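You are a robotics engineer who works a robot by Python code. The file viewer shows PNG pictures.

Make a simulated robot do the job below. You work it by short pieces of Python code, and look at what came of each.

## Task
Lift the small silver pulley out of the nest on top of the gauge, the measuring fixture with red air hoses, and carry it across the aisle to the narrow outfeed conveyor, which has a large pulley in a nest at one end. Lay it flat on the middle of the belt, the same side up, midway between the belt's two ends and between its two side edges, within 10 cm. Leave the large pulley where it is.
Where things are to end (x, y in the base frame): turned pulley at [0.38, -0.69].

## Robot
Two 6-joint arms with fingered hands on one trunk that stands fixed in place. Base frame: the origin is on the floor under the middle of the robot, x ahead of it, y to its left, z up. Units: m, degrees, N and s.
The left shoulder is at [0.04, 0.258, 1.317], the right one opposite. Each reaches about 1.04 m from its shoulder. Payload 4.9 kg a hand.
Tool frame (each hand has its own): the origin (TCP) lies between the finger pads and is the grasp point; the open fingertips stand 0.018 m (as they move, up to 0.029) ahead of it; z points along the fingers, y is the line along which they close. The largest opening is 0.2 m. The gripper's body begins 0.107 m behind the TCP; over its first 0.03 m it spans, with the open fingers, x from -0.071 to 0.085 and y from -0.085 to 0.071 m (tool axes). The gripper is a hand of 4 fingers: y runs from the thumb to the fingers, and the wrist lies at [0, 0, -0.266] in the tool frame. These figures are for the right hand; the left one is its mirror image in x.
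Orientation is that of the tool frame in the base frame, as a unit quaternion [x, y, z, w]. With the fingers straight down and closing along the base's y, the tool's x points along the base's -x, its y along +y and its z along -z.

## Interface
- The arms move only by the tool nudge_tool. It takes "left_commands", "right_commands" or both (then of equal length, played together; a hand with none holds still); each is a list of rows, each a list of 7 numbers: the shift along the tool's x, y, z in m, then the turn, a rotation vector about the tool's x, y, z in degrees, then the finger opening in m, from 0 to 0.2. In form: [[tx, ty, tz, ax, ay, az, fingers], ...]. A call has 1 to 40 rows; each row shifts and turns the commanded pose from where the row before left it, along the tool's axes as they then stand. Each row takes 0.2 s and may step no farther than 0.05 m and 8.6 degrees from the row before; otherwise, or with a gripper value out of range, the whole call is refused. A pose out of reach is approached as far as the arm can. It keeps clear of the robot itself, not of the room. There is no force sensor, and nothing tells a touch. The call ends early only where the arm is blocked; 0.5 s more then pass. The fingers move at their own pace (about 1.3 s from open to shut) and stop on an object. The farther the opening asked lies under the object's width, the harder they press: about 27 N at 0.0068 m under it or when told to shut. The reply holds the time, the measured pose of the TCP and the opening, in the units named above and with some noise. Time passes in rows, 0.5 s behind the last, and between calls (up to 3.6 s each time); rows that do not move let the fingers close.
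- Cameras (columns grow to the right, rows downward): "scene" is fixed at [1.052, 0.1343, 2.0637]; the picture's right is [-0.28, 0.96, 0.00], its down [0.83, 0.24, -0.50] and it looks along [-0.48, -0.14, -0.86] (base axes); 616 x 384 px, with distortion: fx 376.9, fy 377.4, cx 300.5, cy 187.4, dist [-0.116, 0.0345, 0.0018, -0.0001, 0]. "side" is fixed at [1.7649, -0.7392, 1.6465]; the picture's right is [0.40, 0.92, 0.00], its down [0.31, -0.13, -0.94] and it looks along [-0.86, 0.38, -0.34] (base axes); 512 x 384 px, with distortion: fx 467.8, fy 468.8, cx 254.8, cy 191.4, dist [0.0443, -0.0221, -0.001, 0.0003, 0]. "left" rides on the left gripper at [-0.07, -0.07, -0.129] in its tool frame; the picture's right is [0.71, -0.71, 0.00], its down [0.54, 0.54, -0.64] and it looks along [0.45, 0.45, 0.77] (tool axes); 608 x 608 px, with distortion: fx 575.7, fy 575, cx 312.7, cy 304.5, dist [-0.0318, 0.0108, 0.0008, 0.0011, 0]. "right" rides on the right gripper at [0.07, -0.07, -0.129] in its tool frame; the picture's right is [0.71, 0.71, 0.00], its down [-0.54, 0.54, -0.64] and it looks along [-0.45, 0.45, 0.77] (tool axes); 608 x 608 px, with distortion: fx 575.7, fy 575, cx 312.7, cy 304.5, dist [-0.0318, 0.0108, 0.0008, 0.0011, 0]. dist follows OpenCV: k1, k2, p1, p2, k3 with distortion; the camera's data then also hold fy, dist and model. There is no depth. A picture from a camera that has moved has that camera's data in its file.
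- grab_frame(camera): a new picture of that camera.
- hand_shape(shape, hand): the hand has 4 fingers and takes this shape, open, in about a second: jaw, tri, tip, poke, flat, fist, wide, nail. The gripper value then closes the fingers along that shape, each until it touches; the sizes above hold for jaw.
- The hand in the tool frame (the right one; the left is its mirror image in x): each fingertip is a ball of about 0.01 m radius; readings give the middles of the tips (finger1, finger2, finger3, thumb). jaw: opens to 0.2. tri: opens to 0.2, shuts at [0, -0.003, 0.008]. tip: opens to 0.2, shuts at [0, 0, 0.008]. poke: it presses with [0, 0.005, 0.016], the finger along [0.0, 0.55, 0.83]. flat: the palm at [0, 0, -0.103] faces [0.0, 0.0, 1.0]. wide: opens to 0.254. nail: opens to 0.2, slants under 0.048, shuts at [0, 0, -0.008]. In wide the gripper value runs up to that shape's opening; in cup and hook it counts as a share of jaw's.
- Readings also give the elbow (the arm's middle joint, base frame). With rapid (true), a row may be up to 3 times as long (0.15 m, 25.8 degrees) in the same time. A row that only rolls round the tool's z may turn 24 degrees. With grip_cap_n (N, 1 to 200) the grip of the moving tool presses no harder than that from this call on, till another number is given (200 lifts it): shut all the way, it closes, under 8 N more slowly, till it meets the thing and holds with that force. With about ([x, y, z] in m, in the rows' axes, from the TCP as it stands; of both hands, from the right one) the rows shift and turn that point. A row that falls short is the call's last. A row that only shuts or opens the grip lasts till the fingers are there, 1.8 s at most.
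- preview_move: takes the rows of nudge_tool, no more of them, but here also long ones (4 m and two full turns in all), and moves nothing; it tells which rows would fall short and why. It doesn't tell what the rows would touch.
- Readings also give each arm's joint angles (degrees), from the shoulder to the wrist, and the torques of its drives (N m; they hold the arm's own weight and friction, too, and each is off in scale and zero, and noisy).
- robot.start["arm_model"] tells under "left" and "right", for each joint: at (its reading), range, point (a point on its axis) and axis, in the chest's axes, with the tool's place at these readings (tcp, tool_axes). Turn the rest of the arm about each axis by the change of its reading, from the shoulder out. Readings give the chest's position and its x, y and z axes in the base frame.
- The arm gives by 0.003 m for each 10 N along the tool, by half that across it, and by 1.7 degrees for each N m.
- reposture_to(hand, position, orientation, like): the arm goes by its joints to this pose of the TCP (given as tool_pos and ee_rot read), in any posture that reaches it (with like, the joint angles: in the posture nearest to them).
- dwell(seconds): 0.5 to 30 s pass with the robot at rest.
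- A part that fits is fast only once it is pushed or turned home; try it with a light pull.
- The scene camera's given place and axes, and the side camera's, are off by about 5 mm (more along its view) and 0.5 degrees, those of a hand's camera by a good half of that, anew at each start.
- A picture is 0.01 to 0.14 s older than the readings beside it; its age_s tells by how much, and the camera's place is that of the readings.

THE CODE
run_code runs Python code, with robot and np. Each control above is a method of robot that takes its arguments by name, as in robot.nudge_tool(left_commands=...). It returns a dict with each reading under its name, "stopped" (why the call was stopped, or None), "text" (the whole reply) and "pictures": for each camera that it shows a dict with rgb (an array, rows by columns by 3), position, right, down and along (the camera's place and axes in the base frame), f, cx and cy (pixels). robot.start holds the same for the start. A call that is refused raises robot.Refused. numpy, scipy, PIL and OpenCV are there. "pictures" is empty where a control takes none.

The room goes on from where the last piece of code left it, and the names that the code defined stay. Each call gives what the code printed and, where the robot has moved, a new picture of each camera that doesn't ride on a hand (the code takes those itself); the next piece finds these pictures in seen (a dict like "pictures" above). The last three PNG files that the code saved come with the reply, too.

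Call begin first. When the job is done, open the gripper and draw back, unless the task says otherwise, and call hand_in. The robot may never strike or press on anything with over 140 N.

Request:
begin()

```text
The code runs in /workdir/runs/start0.
time_s: 0.0
left_tool_pos: [0.3285, 0.3642, 1.3503]
left_ee_rot: [0.0, 1.0, 0.0, 0.0]
left_width: 0.1999
left_shape: jaw
left_fingertips: [[-0.1108, 0.0006, 0.0082], [-0.0006, 0.1106, 0.0071], [0.1098, 0.0001, 0.0082], [0.0, -0.1103, 0.0079]]
left_joint angles: [24.2, 145.7, 0.0, 122.5, -64.0, 104.8, -105.3]
left_joint torques: [6.81, 11.59, -0.51, -11.01, 0.0, -0.03, -0.03]
left_elbow: [-0.0587, 0.4682, 1.6115]
right_tool_pos: [0.4633, -0.5271, 1.351]
right_ee_rot: [0.187, 0.982, 0.0, 0.0]
right_width: 0.1998
right_shape: jaw
right_fingertips: [[0.1099, -0.0006, 0.0083], [0.0003, 0.1089, 0.0075], [-0.1087, 0.0003, 0.008], [0.0004, -0.1101, 0.0079]]
right_joint angles: [1.7, 136.8, 0.0, 91.9, -78.7, 110.0, 77.3]
right_joint torques: [13.47, 13.84, 0.91, -11.59, -0.3, 0.09, 0.02]
right_elbow: [0.0624, -0.5116, 1.5876]
chest position: [-0.0005, 0.0004, 1.3164]
chest axes: [[1.0, 0.0, 0.0], [0.0, 1.0, 0.0], [0.0, 0.0, 1.0]]
at 0 s; pictures: scene, side
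```

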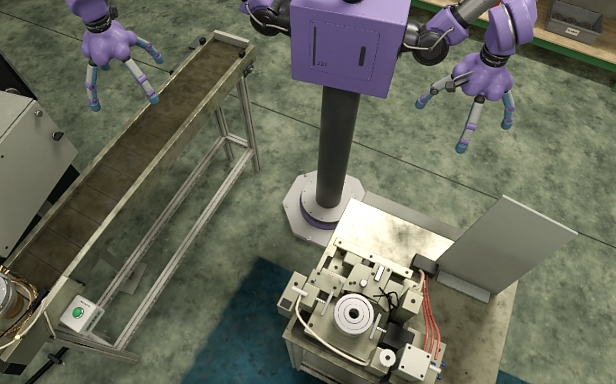

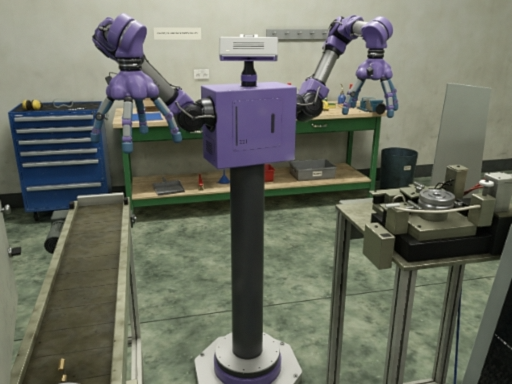

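```python
from PIL import Image
import cv2
print(robot.start.keys())
print(robot.start['arm_model'])
P=robot.start['pictures']
for k,v in P.items():
    print(k,{a:b for a,b in v.items() if a!='rgb'})
def save(img,name,s=1):
    im=Image.fromarray(img)
    if s!=1: im=im.resize((int(im.width*s),int(im.height*s)),Image.LANCZOS)
    im.save(name)
save(P['scene']['rgb'],'scene.png',2.5)
l=robot.grab_frame(camera='left'); r=robot.grab_frame(camera='right')
print(l['text'])
print({a:b for a,b in l['pictures']['left'].items() if a!='rgb'})
save(l['pictures']['left']['rgb'],'l.png',1.5)
save(r['pictures']['right']['rgb'],'r.png',1.5)
```

```text
dict_keys(['stopped', 'text', 'time_s', 'left_tool_pos', 'left_ee_rot', 'left_width', 'left_shape', 'left_fingertips', 'left_joint angles', 'left_joint torques', 'left_elbow', 'right_tool_pos', 'right_ee_rot', 'right_width', 'right_shape', 'right_fingertips', 'right_joint angles', 'right_joint torques', 'right_elbow', 'chest position', 'chest axes', 'pictures', 'arm_model'])
{'left': {'at': [24.22, 145.67, 0.0, 122.52, -63.98, 104.78, -105.31], 'range': [[-66.0, 170.0], [-23.0, 147.0], [0.0, 0.0], [2.0, 144.0], [-164.0, 164.0], [-164.0, 164.0], [-172.0, 172.0]], 'point': [[0.04, 0.1816, 0.0], [0.04, 0.2581, 0.0], [0.0021, 0.3212, 0.0843], [-0.0565, 0.4685, 0.2945], [0.0713, 0.4455, 0.315], [0.3286, 0.3635, 0.299], [0.3285, 0.3635, 0.244]], 'axis': [[0.0, -1.0, 0.0], [0.912, 0.0, 0.4103], [0.0, 0.0, 0.0], [0.2314, 0.8258, -0.5143], [-0.9511, 0.3032, 0.059], [-0.2286, 0.8354, 0.4999], [0.0002, 0.0004, 1.0]], 'slides': [False, False, False, False, False, False, False], 'tcp': [0.3285, 0.3634, 0.0333], 'tool_axes': [[-1.0, 0.0, 0.0002], [0.0, 1.0, -0.0004], [-0.0002, -0.0004, -1.0]]}, 'right': {'at': [1.74, 136.78, 0.0, 91.92, -78.72, 109.97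, 77.35], 'range': [[-66.0, 170.0], [-23.0, 147.0], [0.0, 0.0], [2.0, 144.0], [-164.0, 164.0], [-164.0, 164.0], [-172.0, 172.0]], 'point': [[0.04, -0.1817, 0.0], [0.04, -0.2581, 0.0], [0.0375, -0.3348, 0.0815], [0.0645, -0.5137, 0.2728], [0.1922, -0.5332, 0.2974], [0.4626, -0.527, 0.299], [0.4626, -0.527, 0.244]], 'axis': [[0.0, -1.0, 0.0], [-0.9995, 0.0, -0.0304], [0.0, 0.0, 0.0], [-0.0208, 0.7287, 0.6845], [0.9997, 0.023, 0.0059], [0.4868, 0.7161, -0.5001], [0.0, 0.0, -1.0]], 'slides': [False, False, False, False, False, False, False], 'tcp': [0.4626, -0.527, 0.0333], 'tool_axes': [[-0.9301, 0.3674, 0.0], [0.3674, 0.9301, 0.0], [0.0, 0.0, -1.0]]}}
scene {'position': array([1.052 , 0.1343, 2.0637]), 'right': array([-0.2788,  0.9603,  0.    ]), 'down': array([ 0.83 ,  0.241, -0.503]), 'along': array([-0.483 , -0.1402, -0.8643]), 'f': 376.9, 'cx': 300.5, 'cy': 187.4, 'fy': 377.4, 'dist': array([-1.16e-01,  3.45e-02,  1.80e-03, -1.00e-04,  0.00e+00]), 'model': 'radial', 'age_s': 0.082}
right {'position': array([ 0.3713, -0.5656,  1.479 ]), 'right': array([-3.967e-01,  9.180e-01, -3.000e-04]), 'down': array([0.703, 0.304, 0.643]), 'along': array([ 0.5903,  0.2549, -0.7659]), 'f': 575.7, 'cx': 312.7, 'cy': 304.5, 'fy': 575.0, 'dist': array([-0.0318,  0.0108,  0.0008,  0.0011,  0.    ]), 'model': 'radial', 'age_s': 0.025}
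left {'position': array([0.3986, 0.2945, 1.4786]), 'right': array([-7.073e-01, -7.069e-01,  6.000e-04]), 'down': array([-0.5413,  0.542 ,  0.6428]), 'along': array([-0.4548,  0.4543, -0.766 ]), 'f': 575.7, 'cx': 312.7, 'cy': 304.5, 'fy': 575.0, 'dist': array([-0.0318,  0.0108,  0.0008,  0.0011,  0.    ]), 'model': 'radial', 'age_s': 0.036}
side {'position': array([ 1.7649, -0.7392,  1.6465]), 'right': array([0.4   , 0.9165, 0.    ]), 'down': array([ 0.3081, -0.1345, -0.9418]), 'along': array([-0.8632,  0.3768, -0.3362]), 'f': 467.8, 'cx': 254.8, 'cy': 191.4, 'fy': 468.8, 'dist': array([ 0.0443, -0.0221, -0.001 ,  0.0003,  0.    ]), 'model': 'radial', 'age_s': 0.108}
taken
{'position': array([0.3986, 0.2945, 1.4786]), 'right': array([-7.073e-01, -7.069e-01,  6.000e-04]), 'down': array([-0.5413,  0.542 ,  0.6428]), 'along': array([-0.4548,  0.4543, -0.766 ]), 'f': 575.7, 'cx': 312.7, 'cy': 304.5, 'fy': 575.0, 'dist': array([-0.0318,  0.0108,  0.0008,  0.0011,  0.    ]), 'model': 'radial', 'age_s': 0.036}
at 0 s; pictures: scene.png, l.png, r.png
```

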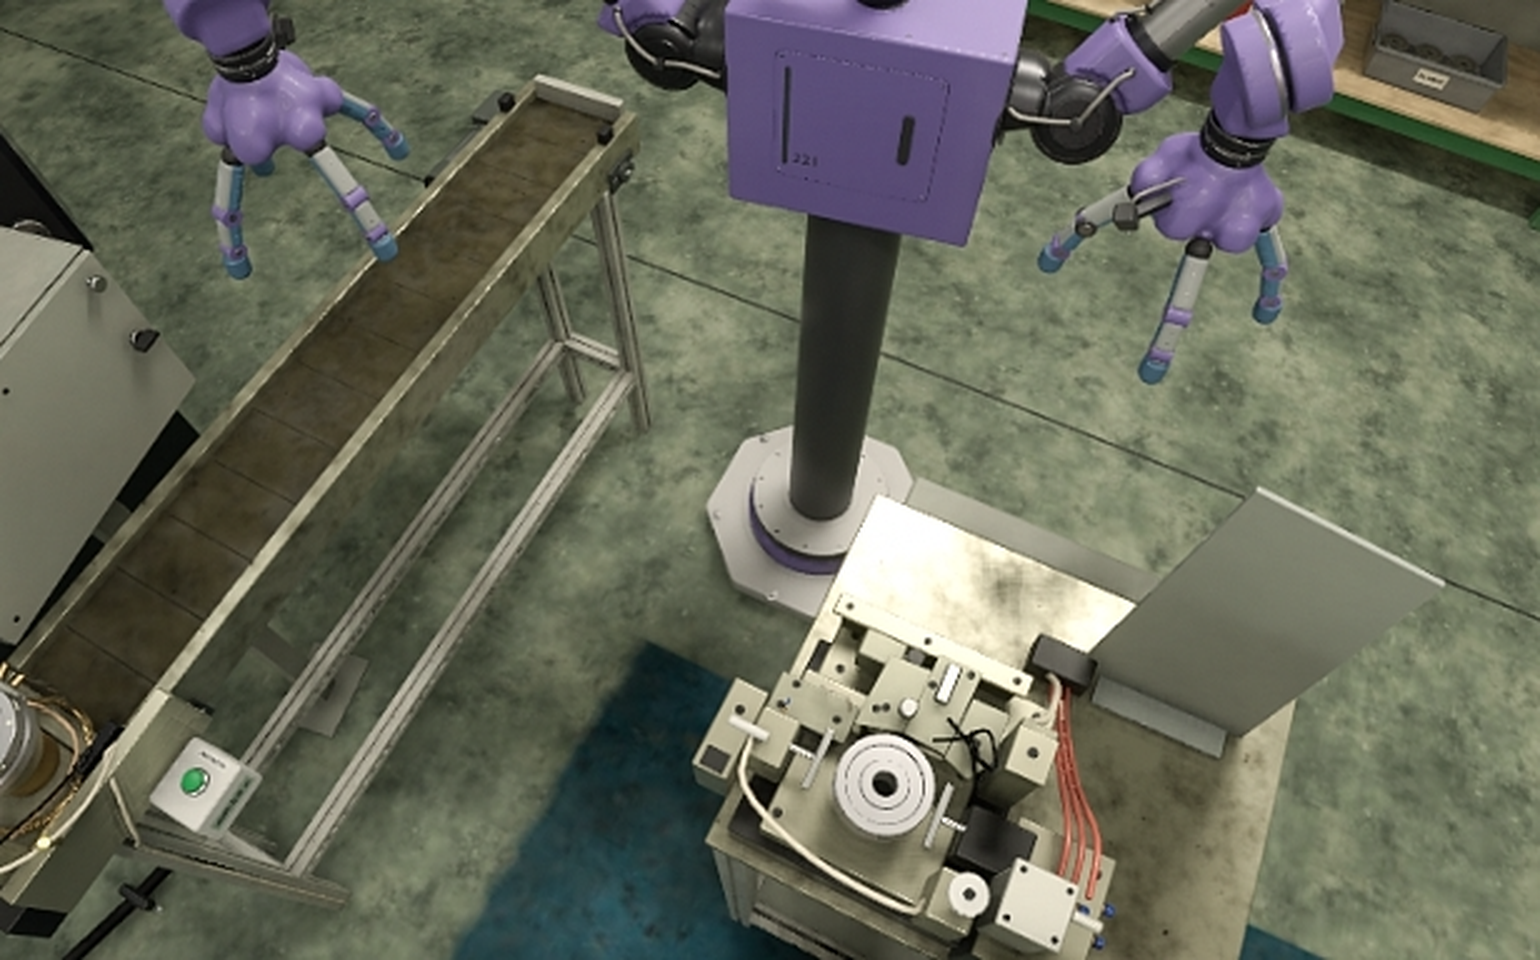

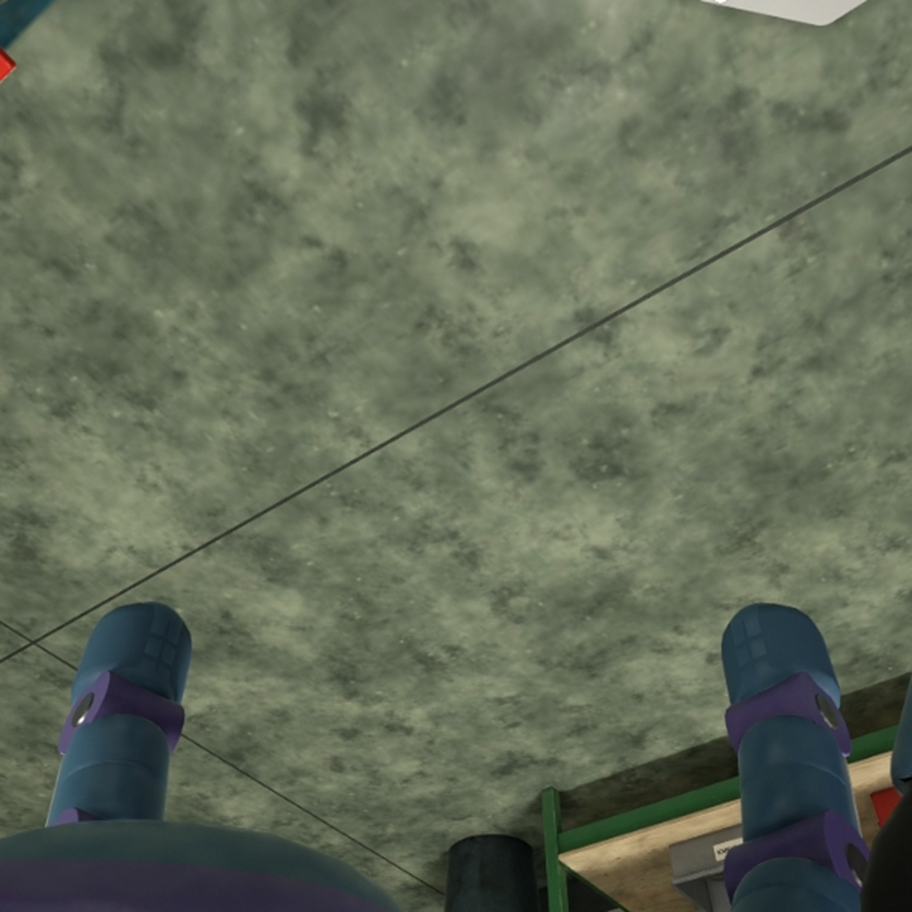

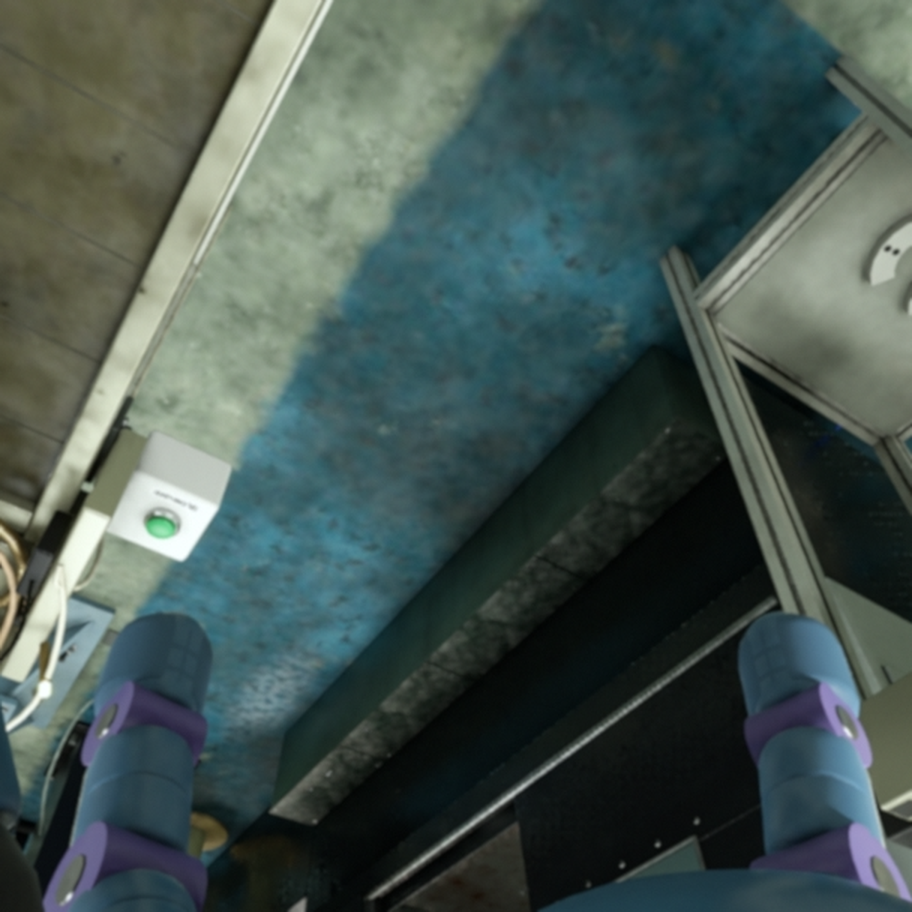

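```python
def crop(img,box,name,s):
    x0,y0,x1,y1=box
    im=Image.fromarray(img[y0:y1,x0:x1]).resize(((x1-x0)*s,(y1-y0)*s),Image.BICUBIC)
    im.save(name)
crop(P['scene']['rgb'],(270,220,460,384),'a.png',6)
crop(P['side']['rgb'],(332,140,512,290),'b.png',6)
def K(c): return np.array([[c['f'],0,c['cx']],[0,c['fy'],c['cy']],[0,0,1.]])
def ray(c,u,v):
    p=cv2.undistortPoints(np.array([[[u,v]]],float),K(c),np.array(c['dist']))[0,0]
    d=c['right']*p[0]+c['down']*p[1]+c['along']
    return np.array(c['position']),d/np.linalg.norm(d)
def proj(c,X):
    X=np.atleast_2d(X)-c['position']
    Xc=np.stack([X@c['right'],X@c['down'],X@c['along']],1)
    return cv2.projectPoints(Xc,np.zeros(3),np.zeros(3),K(c),np.array(c['dist']))[0][:,0]
def tri(rs):
    A=np.zeros((3,3));b=np.zeros(3)
    for o,d in rs:
        M=np.eye(3)-np.outer(d,d);A+=M;b+=M@o
    X=np.linalg.solve(A,b)
    return X,[np.linalg.norm(np.cross(X-o,d)) for o,d in rs]
def atz(c,u,v,z):
    o,d=ray(c,u,v);return o+d*(z-o[2])/d[2]
print(tri([ray(P['scene'],354,313),ray(P['side'],437,193)]))
```

```text
(array([0.8524747 , 0.20105323, 1.20941786]), [np.float64(0.0018953351956995448), np.float64(0.0018953351956996246)])
at 0 s; pictures: a.png, b.png
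```

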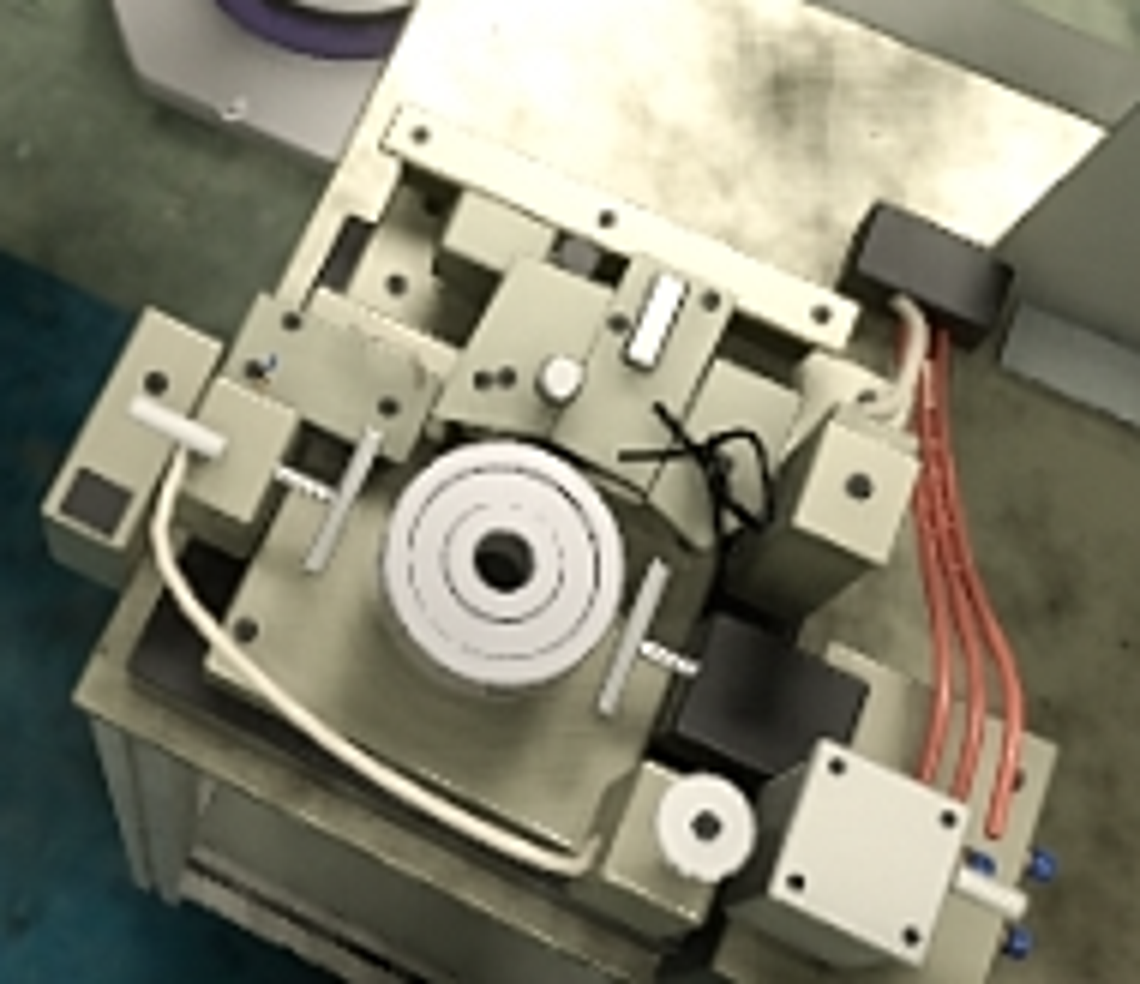

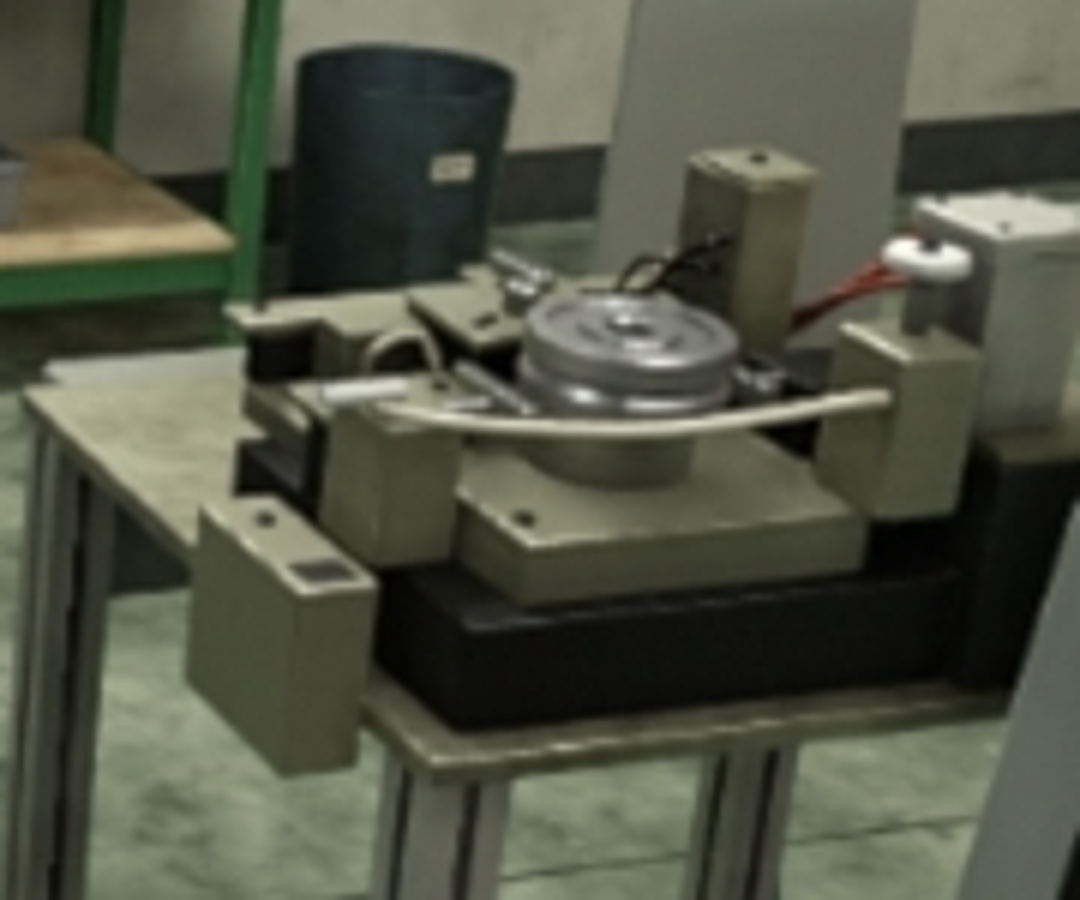

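```python
from scipy.spatial.transform import Rotation as Rot
from scipy.optimize import least_squares
AM=robot.start['arm_model']; CH=np.array([0,0,1.317])
def fk(h,q,pts=False):
    m=AM[h]; R=np.eye(3); t=np.zeros(3); PP=[]
    for i in range(7):
        a=np.array(m['axis'][i],float); p=np.array(m['point'][i],float)
        PP.append(R@p+t+CH)
        if np.linalg.norm(a)<.5: continue
        Ri=Rot.from_rotvec(a/np.linalg.norm(a)*np.radians(q[i]-m['at'][i])).as_matrix()
        t=t+R@(p-Ri@p); R=R@Ri
    pos=R@np.array(m['tcp'])+t+CH; Rt=R@np.array(m['tool_axes']).T
    return (pos,Rt,PP) if pts else (pos,Rt)
IDX=[0,1,3,4,5,6]
def ik(h,pos,R,q0):
    m=AM[h]; lo=np.array([m['range'][i][0] for i in IDX]); hi=np.array([m['range'][i][1] for i in IDX])
    def full(x):
        q=np.zeros(7); q[IDX]=x; return q
    def f(x):
        p,Rr=fk(h,full(x)); return np.r_[(p-pos),0.3*Rot.from_matrix(Rr@R.T).as_rotvec()]
    s=least_squares(f,np.clip(np.array(q0,float)[IDX],lo+.01,hi-.01),bounds=(lo,hi),xtol=1e-10,ftol=1e-10,gtol=1e-12)
    return full(s.x),np.linalg.norm(s.fun)
for h in ['left','right']:
    p,R,PP=fk(h,AM[h]['at'],True); print(p,np.round(R,3))
    # max reach
    best=0
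    for e in np.arange(2,40,1.):
        q=list(AM[h]['at']);q[3]=e
        _,_,PP=fk(h,q,True); d=np.linalg.norm(PP[5]-PP[1]); 
        if e in(2,5,10,15,20,30): print(e,round(d,4))
S=P['scene'];D=P['side']
# belt far end corners
print('belt end',tri([ray(S,535/2.5,80/2.5),ray(D,78,197)]),tri([ray(S,622/2.5,103/2.5),ray(D,124,195)]))
# gauge table corners
print('table',tri([ray(S,878/2.5,494/2.5),ray(D,332+25/6,140+392/6)]),tri([ray(S,270+75/6,220+695/6),ray(D,332+430/6,140+762/6)]))
print('post top',tri([ray(S,270+858/6,220+487/6),ray(D,332+758/6,140+157/6)]))
print('white disc',tri([ray(S,270+706/6,220+824/6),ray(D,332+930/6,140+245/6)]))
print('plate screw',tri([ray(S,270+245/6,220+630/6),ray(D,332+525/6,140+518/6)]))
print('box screw',tri([ray(S,270+155/6,220+382/6),ray(D,332+265/6,140+518/6)]))
print('knob',tri([ray(S,270+560/6,220+375/6),ray(D,332+525/6,140+283/6)]))
print('pulley',tri([ray(S,270+503/6-.5,220+561/6-.5),ray(D,332+630/6-.5,140+322/6-.5)]))
```

```text
[0.3285 0.3634 1.3503] [[-1.  0. -0.]
 [ 0.  1. -0.]
 [ 0. -0. -1.]]
2.0 0.772
5.0 0.7731
10.0 0.7738
15.0 0.7729
20.0 0.7707
30.0 0.7617
[ 0.4626 -0.527   1.3503] [[-0.93   0.367  0.   ]
 [ 0.367  0.93   0.   ]
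 [ 0.     0.    -1.   ]]
2.0 0.7721
5.0 0.7732
10.0 0.7738
15.0 0.773
20.0 0.7707
30.0 0.7617
belt end (array([-0.27472404, -0.67566967,  0.94240086]), [np.float64(0.00258890759222898), np.float64(0.0025889075922289357)]) (array([-0.25582847, -0.4910161 ,  0.93496283]), [np.float64(0.0027507701236220866), np.float64(0.002750770123622047)])
table (array([0.47883972, 0.13071777, 1.0507768 ]), [np.float64(0.0018876314396128293), np.float64(0.0018876314396127525)]) (array([0.92234553, 0.04950609, 1.0501076 ]), [np.float64(0.001958155996578621), np.float64(0.0019581559965785892)])
post top (array([0.80664731, 0.31417617, 1.25957731]), [np.float64(0.002177926135763313), np.float64(0.00217792613576371)])
white disc (array([0.93249896, 0.28268194, 1.25763629]), [np.float64(0.0027473716199647408), np.float64(0.002747371619964826)])
plate screw (array([0.89225745, 0.1144654 , 1.14178572]), [np.float64(0.002425070784745185), np.float64(0.00242507078474511)])
box screw (array([0.79918505, 0.0495617 , 1.11540971]), [np.float64(0.0021001081837293952), np.float64(0.002100108183729256)])
knob (array([0.77717993, 0.20801206, 1.20178946]), [np.float64(0.0028227402793006362), np.float64(0.002822740279300831)])
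pulley (array([0.85263796, 0.19949404, 1.20915303]), [np.float64(0.0016687639690248406), np.float64(0.0016687639690248675)])
at 0 s; pictures: none, as the robot has not moved
```

```python
print('panel',tri([ray(S,1258/2.5,490/2.5),ray(D,446,84)]),tri([ray(S,1443/2.5,582/2.5),ray(D,490,87)]))
print('panel foot',atz(S,1095/2.5,680/2.5,1.06),atz(S,1228/2.5,738/2.5,1.06))
for uv in [(878,494),(1160,580),(1295,705),(1243,955),(708,840)]:
    print(uv,atz(S,uv[0]/2.5,uv[1]/2.5,1.05))
print('belt')
for uv in [(530,97),(612,122),(20,668),(140,715),(300,345),(385,390)]:
    print(uv,atz(S,uv[0]/2.5,uv[1]/2.5,0.91))
print(proj(S,[0.38,-0.69,0.91])*2.5, proj(D,[0.38,-0.69,0.91]))
def Rtool(az,tilt,roll):
    # az: heading in which the fingers lean, tilt from straight down, roll about the tool z
    R0=np.array([[-1,0,0],[0,1,0],[0,0,-1.]])
    return Rot.from_euler('z',az,degrees=True).as_matrix()@Rot.from_euler('y',-tilt,degrees=True).as_matrix()@R0@Rot.from_euler('z',roll,degrees=True).as_matrix()
C=np.array([0.8526,0.200,1.195])
for h,az in [('left',-4),('right',29.5)]:
    for tilt in range(0,60,3):
        R=Rtool(az,tilt,0); w=C-R[:,2]*0.266; sh=np.array(AM[h]['point'][1])+CH
        print(h,tilt,round(np.linalg.norm(w-sh),3),end=' | ')
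    print()
```

```text
panel (array([0.62965433, 0.40677315, 1.46600059]), [np.float64(2.9717106748784325e-05), np.float64(2.9717106748650186e-05)]) (array([0.66110129, 0.55683307, 1.45207338]), [np.float64(0.0019004883728014628), np.float64(0.0019004883728013983)])
panel foot [0.64484175 0.41351681 1.06      ] [0.67165487 0.56575104 1.06      ]
(878, 494) [0.47681734 0.12941814 1.05      ]
(1160, 580) [0.49664855 0.4796463  1.05      ]
(1295, 705) [0.60969437 0.6451351  1.05      ]
(1243, 955) [0.88734127 0.59894401 1.05      ]
(708, 840) [0.92074845 0.05001754 1.05      ]
belt
(530, 97) [-0.25992007 -0.68446705  0.91      ]
(612, 122) [-0.23192871 -0.50628239  0.91      ]
(20, 668) [ 0.97571263 -0.9089181   0.91      ]
(140, 715) [ 0.97778779 -0.70698084  0.91      ]
(300, 345) [ 0.38871318 -0.80173225  0.91      ]
(385, 390) [ 0.42957934 -0.62533528  0.91      ]
[[363.56805142 355.68803248]] [[ 91.02526424 275.30351798]]
left 0 0.827 | left 3 0.814 | left 6 0.8 | left 9 0.786 | left 12 0.772 | left 15 0.758 | left 18 0.744 | left 21 0.73 | left 24 0.717 | left 27 0.703 | left 30 0.69 | left 33 0.677 | left 36 0.665 | left 39 0.653 | left 42 0.641 | left 45 0.63 | left 48 0.62 | left 51 0.61 | left 54 0.6 | left 57 0.592 | 
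right 0 0.944 | right 3 0.93 | right 6 0.916 | right 9 0.902 | right 12 0.888 | right 15 0.874 | right 18 0.861 | right 21 0.847 | right 24 0.833 | right 27 0.82 | right 30 0.807 | right 33 0.794 | right 36 0.782 | right 39 0.77 | right 42 0.759 | right 45 0.748 | right 48 0.737 | right 51 0.728 | right 54 0.718 | right 57 0.71 |
at 0 s; pictures: none, as the robot has not moved
```

```python
np.set_printoptions(precision=4,suppress=True,linewidth=160)
qL=AM['left']['at']; qR=AM['right']['at']
for roll in [45,135,-45,-135,0,90,-90,180]:
    R=Rtool(-4,0,roll); 
    q,e=ik('left',np.array([0.62,0.15,1.42]),R,qL)
    R2=Rtool(-4,16,roll); q2,e2=ik('left',C,R2,q)
    print(roll,'cam off',R@np.array([-.07,-.07,0]),np.round(q),round(e,4),np.round(q2),round(e2,4))
state={'last':robot.start}
def pose(h,r=None):
    r=r or state['last']
    return np.array(r[h+'_tool_pos']),Rot.from_quat(r[h+'_ee_rot']).as_matrix()
def rows_to(p0,R0,p1,R1,w,step=0.03,astep=6):
    rv=Rot.from_matrix(R0.T@R1).as_rotvec()
    n=int(max(1,np.ceil(np.linalg.norm(p1-p0)/step),np.ceil(np.degrees(np.linalg.norm(rv))/astep)))
    rows=[];R=R0.copy()
    for i in range(n):
        rows.append([*map(float,R.T@((p1-p0)/n)),*map(float,np.degrees(rv/n)),float(w)])
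        R=R@Rot.from_rotvec(rv/n).as_matrix()
    return rows
def show(r,h):
    p,R=pose(h,r)
    print(h,'t',r['time_s'],'stopped',r['stopped'],'pos',p,'z',R[:,2],'y',R[:,1],'w',r[h+'_width'],'q',r[h+'_joint angles'],'tq',r[h+'_joint torques'])
def move(h,p1,R1,w,step=0.03,astep=6,preview=False,**kw):
    p0,R0=pose(h)
    rows=rows_to(p0,R0,np.array(p1,float),R1,w,step,astep)
    if preview:
        print(robot.preview_move(**{h+'_commands':rows[:40]})['text']); return
    for i in range(0,len(rows),40):
        r=robot.nudge_tool(**{h+'_commands':rows[i:i+40]},**kw); state['last']=r
        if r['stopped']: print(r['text']); break
    show(r,h); return r
shots={}
def grab(cam,name=None,s=1.5):
    c=robot.grab_frame(camera=cam)['pictures'][cam]
    if name: shots[name]=c; save(c['rgb'],name+'.png',s)
    return c
```

```text
45 cam off [-0.0069 -0.0988  0.    ] [   5.  147.    0.  110.  -27.   67. -156.] 0.2499 [ -25.  147.    0.  101.   -3.   25. -172.] 0.26
135 cam off [-0.0988  0.0069  0.    ] [  11.  147.    0.  137.  -74.   20. -172.] 0.32 [ -27.  147.    0.  100. -162.  -27.  -78.] 0.2592
-45 cam off [ 0.0988 -0.0069  0.    ] [  5. 147.   0. 110. -27.  67. -66.] 0.2499 [-27. 147.   0. 100.   5.  27. -92.] 0.2592
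-135 cam off [0.0069 0.0988 0.    ] [  5. 147.   0. 110. -27.  67.  24.] 0.2499 [-27. 147.   0. 100.   5.  27.  -2.] 0.2592
0 cam off [ 0.0649 -0.0747  0.    ] [   5.  147.    0.  110.  -27.   67. -111.] 0.2499 [ -27.  147.    0.  100.    5.   27. -137.] 0.2592
90 cam off [-0.0747 -0.0649  0.    ] [  13.  147.    0.  123.  -37.   51. -172.] 0.2714 [ -22.  147.    0.  112.  -41.    8. -172.] 0.2718
-90 cam off [0.0747 0.0649 0.    ] [  5. 147.   0. 110. -27.  67. -21.] 0.2499 [-27. 147.   0. 100.   5.  27. -47.] 0.2592
180 cam off [-0.0649  0.0747  0.    ] [  5. 147.   0. 110. -27.  67.  69.] 0.2499 [-27. 147.   0. 100.   5.  27.  43.] 0.2592
at 0 s; pictures: none, as the robot has not moved
```

```python
import itertools,time
def arm_ik(h,W):
    # first three joints for a wrist position, all solutions within limits
    m=AM[h]; out=[]
    lo=np.array([m['range'][i][0] for i in (0,1,3)]); hi=np.array([m['range'][i][1] for i in (0,1,3)])
    for s0 in [(50,0,60),(20,60,90),(-10,130,80)]:
        f=lambda x: fk(h,[x[0],x[1],0,x[2],0,0,0],True)[2][5]-W
        s=least_squares(f,s0,bounds=(lo,hi),max_nfev=40)
        if np.linalg.norm(s.fun)<5e-4 and not any(np.abs(s.x-o).max()<1 for o in out): out.append(s.x)
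    return out
def all_ik(h,pos,R):
    W=np.array(pos)-R[:,2]*0.2657; sols=[]
    for a in arm_ik(h,W):
        for w0 in [(0,90,0),(0,-90,0),(120,90,100),(-120,90,-100),(120,-90,-100),(-120,-90,100),(120,90,-100),(-120,-90,-100),(-120,90,100),(120,-90,100)]:
            q,e=ik(h,np.array(pos),R,[a[0],a[1],0,a[2],*w0])
            if e<1e-3 and not any(np.abs(q-o).max()<2 for o in sols): sols.append(q)
    return sols
t=time.time()
for roll in [45,135,-45,-135]:
    print(roll,[np.round(q) for q in all_ik('left',C,Rtool(-4,15,roll))])
print(time.time()-t)
def mintilt(h,X,azs):
    for tilt in range(0,70,3):
        for az in azs:
            W=X-Rtool(az,tilt,0)[:,2]*0.2657
            sh=np.array(AM[h]['point'][1])+CH
            d=np.linalg.norm(W-sh)
            if d>0.773: continue
            A=(d*d-0.019)/0.75; off=(W[1]-sh[1])*(1 if h=='left' else -1)
            if off<-A*0.42: continue
            for a in arm_ik(h,W):
                _,_,PP=fk(h,[a[0],a[1],0,a[2],0,0,0],True)
                f=PP[5]-PP[4]; f/=np.linalg.norm(f)
                b=np.degrees(np.arccos(f@Rtool(az,tilt,0)[:,2]))
                if b<117: return tilt,az,np.round(a),round(b)
print('R at gauge',mintilt('right',C,range(30,91,10)))
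print('R at table',mintilt('right',np.array([0.58,0.145,1.07]),range(60,151,10)))
print('L at table',mintilt('left',np.array([0.58,0.145,1.07]),range(-60,31,10)))
print('R at belt',mintilt('right',np.array([0.38,-0.69,0.93]),range(-90,31,30)))
print(time.time()-t)
```

```text
45 [array([  83.,   -4.,    0.,   33.,   44., -126.,   90.])]
135 [array([ 83.,  -4.,   0.,  33., 135., 126.,  90.]), array([  83.,   -4.,    0.,   33.,   44., -126.,   -0.])]
-45 [array([ 83.,  -4.,   0.,  33., 135., 126., -90.])]
-135 [array([ 83.,  -4.,   0.,  33., 135., 126.,   0.]), array([  83.,   -4.,    0.,   33.,   44., -126.,  -90.])]
4.729565858840942
R at gauge (48, 60, array([ 84., -22.,  19.]), 66)
R at table (57, 110, array([ 40., -22.,  74.]), 114)
L at table (30, -20, array([ 21., -22., 124.]), 116)
R at belt (51, -90, array([-29.,  84., 116.]), 95)
27.321847438812256
at 0 s; pictures: none, as the robot has not moved
```

```python
def tips(r,h): print(h,r[h+'_shape'],r[h+'_width'],r[h+'_fingertips'])
ims=[]
for sh in ['tri','tip','jaw']:
    r=robot.hand_shape(shape=sh,hand='right'); state['last']=r; tips(r,'right')
    for w in [0.095,0.03]:
        r=robot.nudge_tool(right_commands=[[0,0,0,0,0,0,w]]); state['last']=r; tips(r,'right')
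        ims.append(grab('side')['rgb'][0:180,50:230])
    r=robot.nudge_tool(right_commands=[[0,0,0,0,0,0,0.2]]); state['last']=r
save(np.vstack([np.hstack(ims[0::2]),np.hstack(ims[1::2])]),'a.png',3)
print(r['text'])
```

```text
right tri 0.1998 [[0.1099, -0.0006, 0.0083], [0.0003, 0.1089, 0.0075], [-0.1087, 0.0003, 0.008], [0.0004, -0.1101, 0.0079]]
right tri 0.0936 [[0.0572, 0.0006, 0.0086], [0.0001, 0.0567, 0.0085], [-0.0569, 0.0, 0.0082], [0.0, -0.057, 0.0074]]
right tri 0.0315 [[0.0226, 0.0002, 0.0066], [-0.0001, 0.0229, 0.0069], [-0.024, -0.0001, 0.0069], [-0.0002, -0.0241, 0.0074]]
right tip 0.2001 [[0.1415, 0.0005, -0.01], [0.0004, 0.1096, 0.0079], [-0.1416, -0.0002, -0.0099], [0.0, -0.1104, 0.0084]]
right tip 0.0936 [[0.1458, 0.0007, -0.0131], [0.0006, 0.0558, 0.0082], [-0.1458, -0.0004, -0.0126], [-0.0002, -0.057, 0.0083]]
right tip 0.028 [[0.1459, 0.0005, -0.0128], [-0.0007, 0.0237, 0.0084], [-0.1447, -0.0003, -0.0132], [-0.0002, -0.0237, 0.0079]]
right jaw 0.1997 [[0.1115, -0.0008, 0.0083], [0.0007, 0.11, 0.0087], [-0.1111, -0.0002, 0.0085], [0.0002, -0.1102, 0.0077]]
right jaw 0.094 [[0.0561, 0.0, 0.0081], [-0.0004, 0.0564, 0.0082], [-0.0558, 0.0, 0.0087], [0.0008, -0.0573, 0.0071]]
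right jaw 0.03 [[0.0236, -0.0007, 0.0079], [-0.0003, 0.0237, 0.0069], [-0.0236, 0.0005, 0.0082], [0.0001, -0.0235, 0.0071]]
time_s: 20.6
left_tool_pos: [0.3285, 0.3642, 1.3503]
left_ee_rot: [0.0, 1.0, 0.0, 0.0]
left_width: 0.1999
left_shape: jaw
left_fingertips: [[-0.1108, 0.0006, 0.0082], [-0.0006, 0.1106, 0.0071], [0.1098, 0.0001, 0.0082], [0.0, -0.1103, 0.0079]]
left_joint angles: [24.2, 145.7, 0.0, 122.5, -64.0, 104.8, -105.3]
left_joint torques: [6.6, 11.44, -0.21, -11.04, 0.05, -0.02, -0.03]
left_elbow: [-0.0587, 0.4682, 1.6115]
right_tool_pos: [0.4633, -0.5271, 1.351]
right_ee_rot: [0.187, 0.982, 0.0, 0.0]
right_width: 0.1987
right_shape: jaw
right_fingertips: [[0.11, -0.0002, 0.008], [-0.0002, 0.1101, 0.008], [-0.109, 0.0007, 0.0083], [0.0003, -0.1094, 0.0085]]
right_joint angles: [1.7, 136.8, 0.0, 91.9, -78.7, 110.0, 77.3]
right_joint torques: [14.14, 13.81, 0.69, -11.95, -0.2, 0.11, 0.05]
right_elbow: [0.0624, -0.5116, 1.5876]
right joints allow a turn about the tool's z of: [90.0, -250.0]
chest position: [-0.0005, 0.0004, 1.3164]
chest axes: [[1.0, 0.0, 0.0], [0.0, 1.0, 0.0], [0.0, 0.0, 1.0]]
at 21 s; pictures: scene, side, a.png
```

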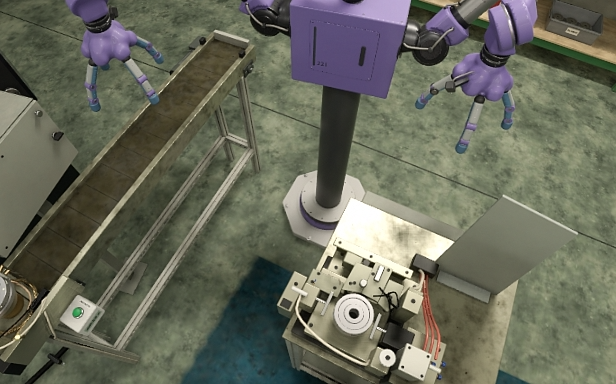

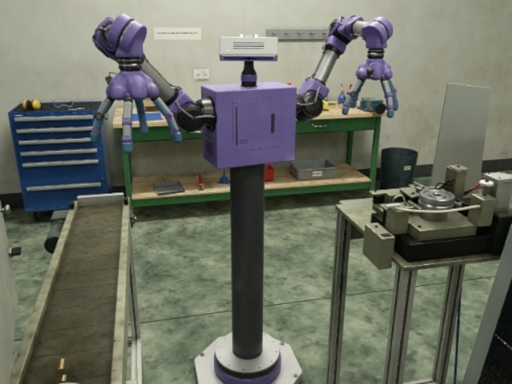

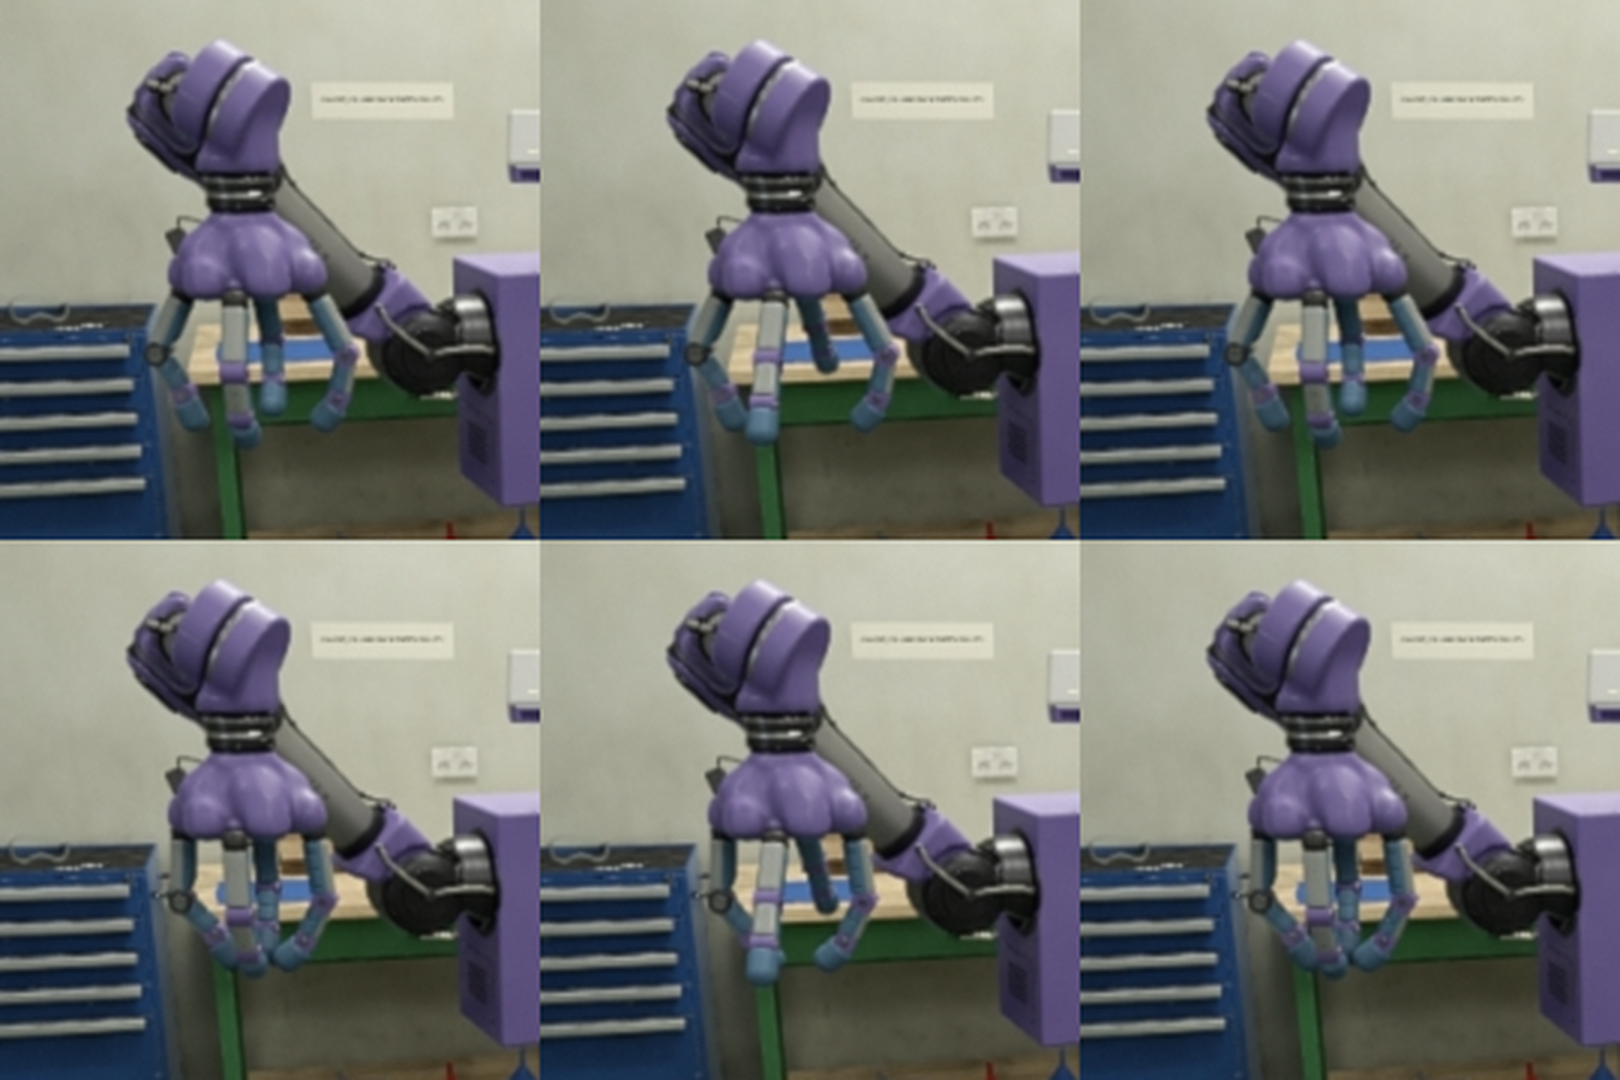

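```python
def boxd(X,c,ang,half):
    Rz=Rot.from_euler('z',ang,degrees=True).as_matrix(); d=np.abs((X-np.array(c))@Rz)-np.array(half)
    return np.linalg.norm(np.maximum(d,0),axis=1)+np.minimum(d.max(1),0)
OBS={'panel':((0.65,0.485,1.26),-11,(0.015,0.085,0.21)),
     'table':((0.745,0.36,0.52),-10.2,(0.24,0.29,0.53)),
     'gauge':((0.80,0.22,1.13),-10.2,(0.17,0.20,0.08)),
     'posts':((0.88,0.32,1.16),-10.2,(0.10,0.065,0.105)),
     'conv':((0.45,-0.705,0.47),-10.2,(0.78,0.115,0.47)),
     'trunk':((0,0,1.29),0,(0.13,0.15,0.15)),
     'head':((0,0,1.55),0,(0.08,0.13,0.1)),
     'col':((0,0,0.6),0,(0.07,0.07,0.6)),
     'cab':((0.9,-1.45,0.8),-10,(0.55,0.4,0.8))}
def handsph(h,w=0.1,shape='jaw'):
    S_=[]
    sx=1 if h=='right' else -1
    for k,(ux,uy) in enumerate([(1,0),(0,1),(-1,0),(0,-1)]):
        rt=w/2+0.01; zt=0.008; rk=np.interp(w,[0,0.03,0.095,0.2,0.27],[0.06,0.068,0.09,0.105,0.112]); zk=np.interp(w,[0,0.03,0.095,0.2],[-0.044,-0.045,-0.052,-0.06])
        if shape=='tip' and k in(0,2): rt,zt,rk,zk=0.146,-0.013,0.108,-0.068
        for a,b in [((0.06,-0.103),(rk,zk)),((rk,zk),(rt,zt))]:
            for s in np.linspace(0,1,6):
                r_=a[0]+(b[0]-a[0])*s; S_.append([ux*r_,uy*r_,a[1]+(b[1]-a[1])*s,0.012])
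        S_.append([ux*0.052,uy*0.052,-0.128,0.027])
    S_+= [[0,0,-0.155,0.055],[0,0,-0.21,0.04],[0,0,-0.266,0.075],[0.07*sx,-0.07,-0.137,0.022]]
    return np.array(S_)
def spheres(h,q,w=0.1,shape='jaw'):
    p,R,PP=fk(h,q,True); H=handsph(h,w,shape)
    X=[H[:,:3]@R.T+p]; r=[H[:,3]]
    for a,b,rr,s0 in [(PP[1],PP[3],0.055,0.35),(PP[3],PP[5],0.06,0)]:
        s=np.linspace(s0,1,7)[:,None]; X.append(a+(b-a)*s); r.append(np.full(7,rr))
    return np.vstack(X),np.concatenate(r)
def clear(h,q,w=0.1,shape='jaw'):
    X,r=spheres(h,q,w,shape)
    return {k:float((boxd(X,*v)-r).min()) for k,v in OBS.items()}
def jpath(h,qa,qb,w=0.1,shape='jaw',n=20):
    qa=np.array(qa,float);qb=np.array(qb,float); m={k:9 for k in OBS}; ps=[]
    for s in np.linspace(0,1,n):
        q=qa+(qb-qa)*s; ps.append(fk(h,q)[0])
        for k,v in clear(h,q,w,shape).items(): m[k]=min(m[k],v)
    ps=np.array(ps); d=ps[-1]-ps[0]; tt=np.clip((ps-ps[0])@d/(d@d+1e-9),0,1)
    dev=np.linalg.norm(ps-ps[0]-tt[:,None]*d,axis=1).max()
    print('to',np.round(ps[-1],3),'z',np.round(fk(h,qb)[1][:,2],2),'dev %.2f sink %.2f'%(dev,min(ps[0,2],ps[-1,2])-ps[:,2].min()),{k:round(v,2) for k,v in m.items() if v<0.2})
def RzY(z,y):
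    z=np.array(z,float);z/=np.linalg.norm(z);y=np.array(y,float);y-=z*(y@z);y/=np.linalg.norm(y)
    return np.stack([np.cross(y,z),y,z],1)
for x in [0.38,0.41,0.44]:
    y=-0.69-(x-0.38)*0.18
    print(x,mintilt('right',np.array([x,y,0.935]),[180,150,210]))
print('belt',[np.round(q) for q in all_ik('right',[0.40,-0.694,0.935],Rtool(180,8,0))])
print('L opp',[np.round(q) for q in all_ik('left',[0.45,0,1.35],RzY([0,-1,0],[0,0,1]))])
print('R opp',[np.round(q) for q in all_ik('right',[0.45,0,1.35],RzY([0,1,0],[0,0,1]))])
print('L 45',[np.round(q) for q in all_ik('left',[0.65,-0.03,1.45],RzY([1,-1,0],[1,1,0]))])
print('R 45',[np.round(q) for q in all_ik('right',[0.65,-0.03,1.45],RzY([1,1,0],[0,0,1]))])
```

```text
0.38 (15, 180, array([-17.,  90.,  86.]), 88)
0.41 (9, 180, array([-10.,  84.,  85.]), 88)
0.44 (3, 180, array([-7., 82., 84.]), 85)
belt []
L opp [array([  29.,    3.,    0.,  126., -122.,  107.,  120.]), array([  29.,    3.,    0.,  126.,  126., -107.,    9.])]
R opp [array([  29.,    3.,    0.,  126., -122.,  107.,  120.]), array([  29.,    3.,    0.,  126.,  126., -107.,    9.])]
L 45 []
R 45 [array([ 44., -11.,   0., 120.,  67., -99.,  15.])]
at 21 s; pictures: none, as the robot has not moved
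```

```python
def track(h,q0,p1,R1,n=12,w=0.1,shape='jaw',verbose=True):
    p0,R0=fk(h,q0); rv=Rot.from_matrix(R0.T@R1).as_rotvec(); q=np.array(q0,float); m={k:9 for k in OBS}; emax=0; qs=[q]
    for s in np.linspace(0,1,n+1)[1:]:
        q,e=ik(h,p0+(np.array(p1)-p0)*s,R0@Rot.from_rotvec(rv*s).as_matrix(),q); emax=max(emax,e); qs.append(q)
        for k,v in clear(h,q,w,shape).items(): m[k]=min(m[k],v)
    if verbose: print('track end',np.round(q),'err %.4f'%emax,'maxstep %.0f'%np.abs(np.diff(qs,axis=0)).max(),{k:round(v,2) for k,v in m.items() if v<0.15})
    return q
qpick=np.array([83,-4,0,33,135,126,0.])
for tilt,pos in [(30,[0.74,0.18,1.38]),(40,[0.72,0.16,1.42]),(35,[0.70,0.15,1.40])]:
    qv=track('left',qpick,pos,Rtool(-4,tilt,-135))
wp=[AM['left']['at'],[45,125,0,115,-30,70,-80],[65,80,0,105,20,40,-55],[78,35,0,90,80,50,-30],[80,-5,0,70,125,75,0],qv]
for a,b in zip(wp[:-1],wp[1:]): jpath('left',a,b)
```

```text
track end [ 77.  -8.   0.  75. 101. 164. -29.] err 0.0360 maxstep 8 {'panel': 0.11, 'table': 0.13, 'gauge': -0.03, 'posts': -0.01, 'trunk': 0.04}
track end [ 73. -13.   0.  88.  96. 164. -31.] err 0.0251 maxstep 10 {'panel': 0.11, 'table': 0.13, 'gauge': -0.03, 'posts': -0.01, 'trunk': 0.03}
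track end [ 70. -16.   0.  89.  90. 164. -32.] err 0.0502 maxstep 10 {'panel': 0.12, 'table': 0.13, 'gauge': -0.03, 'posts': -0.01, 'trunk': 0.02, 'col': 0.14}
to [0.382 0.261 1.589] z [ 0.56 -0.71 -0.42] dev 0.03 sink 0.00 {'panel': 0.18, 'trunk': 0.13, 'head': 0.15}
to [0.246 0.389 1.887] z [-0.08 -0.63  0.78] dev 0.06 sink 0.00 {'trunk': 0.16, 'head': 0.19}
to [0.402 0.645 1.879] z [-0.2   0.58  0.79] dev 0.08 sink 0.00 {'panel': 0.16, 'trunk': 0.13}
to [0.879 0.324 1.615] z [0.91 0.43 0.01] dev 0.11 sink 0.00 {'panel': 0.06, 'table': 0.18, 'gauge': 0.16, 'trunk': 0.05, 'head': 0.15, 'col': 0.17}
to [0.732 0.14  1.388] z [ 0.66 -0.01 -0.75] dev 0.05 sink 0.00 {'panel': 0.09, 'table': 0.13, 'gauge': 0.13, 'posts': 0.11, 'trunk': 0.02, 'head': 0.15, 'col': 0.14}
at 21 s; pictures: none, as the robot has not moved
```

```python
for tilt,pos in [(25,[0.85,0.2,1.30]),(32,[0.85,0.2,1.36]),(40,[0.85,0.2,1.42]),(45,[0.80,0.2,1.42])]:
    qv=track('left',qpick,pos,Rtool(-4,tilt,-135))
qv=track('left',qpick,[0.85,0.2,1.42],Rtool(-4,40,-135))
wp=[AM['left']['at'],[55,120,0,105,-20,90,-80],[80,70,0,95,40,90,-50],[95,15,0,80,115,100,-15],qv]
for a,b in zip(wp[:-1],wp[1:]): jpath('left',a,b)
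```

```text
track end [ 84.  -4.   0.  46. 130. 133.  -4.] err 0.0000 maxstep 2 {'panel': 0.12, 'table': 0.12, 'gauge': -0.04, 'posts': -0.02, 'trunk': 0.05, 'head': 0.15}
track end [ 85.  -4.   0.  51. 131. 132.  -4.] err 0.0000 maxstep 3 {'panel': 0.12, 'table': 0.12, 'gauge': -0.04, 'posts': -0.02, 'trunk': 0.05, 'head': 0.14}
track end [ 86.  -4.   0.  56. 133. 129.  -1.] err 0.0000 maxstep 4 {'panel': 0.12, 'table': 0.13, 'gauge': -0.03, 'posts': -0.02, 'trunk': 0.05, 'head': 0.14}
track end [ 77.  -5.   0.  77. 124. 140. -10.] err 0.0000 maxstep 8 {'panel': 0.1, 'table': 0.13, 'gauge': -0.03, 'posts': -0.02, 'trunk': 0.05}
track end [ 86.  -4.   0.  56. 133. 129.  -1.] err 0.0000 maxstep 4 {'panel': 0.12, 'table': 0.13, 'gauge': -0.03, 'posts': -0.02, 'trunk': 0.05, 'head': 0.14}
to [0.247 0.276 1.689] z [ 0.32 -0.92 -0.24] dev 0.06 sink 0.00 {'panel': 0.19, 'trunk': 0.13, 'head': 0.15}
to [-0.005  0.586  1.822] z [-0.92 -0.08  0.38] dev 0.10 sink 0.00 {'trunk': 0.17, 'head': 0.15}
to [0.634 0.581 1.783] z [0.66 0.75 0.03] dev 0.20 sink 0.01 {'panel': 0.15, 'trunk': 0.09, 'head': 0.16}
to [0.85 0.2  1.42] z [ 0.64 -0.04 -0.77] dev 0.07 sink 0.00 {'panel': 0.1, 'gauge': 0.16, 'posts': 0.11, 'trunk': 0.05, 'head': 0.14, 'col': 0.18}
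at 21 s; pictures: none, as the robot has not moved
```

```python
def wrist_for(h,a,R,q0):
    f=lambda x: Rot.from_matrix(fk(h,[a[0],a[1],0,a[2],*x])[1]@R.T).as_rotvec()
    s=least_squares(f,np.clip(q0[4:],-160,160),bounds=([-164,-164,-172],[164,164,172]))
    return np.array([a[0],a[1],0,a[2],*s.x]),np.linalg.norm(s.fun)
q=np.array(AM['left']['at']); wpL=[q]
for a,R in [((45,125,118),Rtool(0,45,-20)),((65,90,115),Rtool(0,70,-55)),((85,50,105),Rtool(0,80,-85)),((98,10,85),Rtool(0,70,-115))]:
    q,e=wrist_for('left',a,R,q); print(np.round(q),round(e,3)); wpL.append(q)
wpL.append(qv)
for a,b in zip(wpL[:-1],wpL[1:]): jpath('left',a,b)
```

```text
[ 45. 125.   0. 118. -84.  89. -72.] 0.0
[  65.   90.    0.  115. -124.  103.  -42.] 0.0
[  85.   50.    0.  105. -164.  123.  -34.] 0.147
[  98.   10.    0.   85. -164.  107.   -2.] 0.813
to [0.423 0.434 1.499] z [ 0.71 -0.   -0.71] dev 0.01 sink 0.00 {'panel': 0.15, 'trunk': 0.13, 'head': 0.15}
to [0.462 0.493 1.595] z [ 0.94 -0.   -0.34] dev 0.01 sink 0.00 {'panel': 0.16, 'trunk': 0.16, 'head': 0.19}
to [0.532 0.455 1.697] z [ 0.99 -0.13 -0.1 ] dev 0.02 sink 0.00 {'panel': 0.17, 'trunk': 0.15}
to [0.612 0.163 1.82 ] z [ 0.76 -0.65  0.08] dev 0.03 sink 0.00 {'panel': 0.17, 'trunk': 0.08, 'head': 0.15}
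to [0.85 0.2  1.42] z [ 0.64 -0.04 -0.77] dev 0.38 sink 0.00 {'panel': 0.05, 'gauge': 0.16, 'posts': 0.11, 'trunk': 0.05, 'head': 0.14, 'col': 0.18}
at 21 s; pictures: none, as the robot has not moved
```

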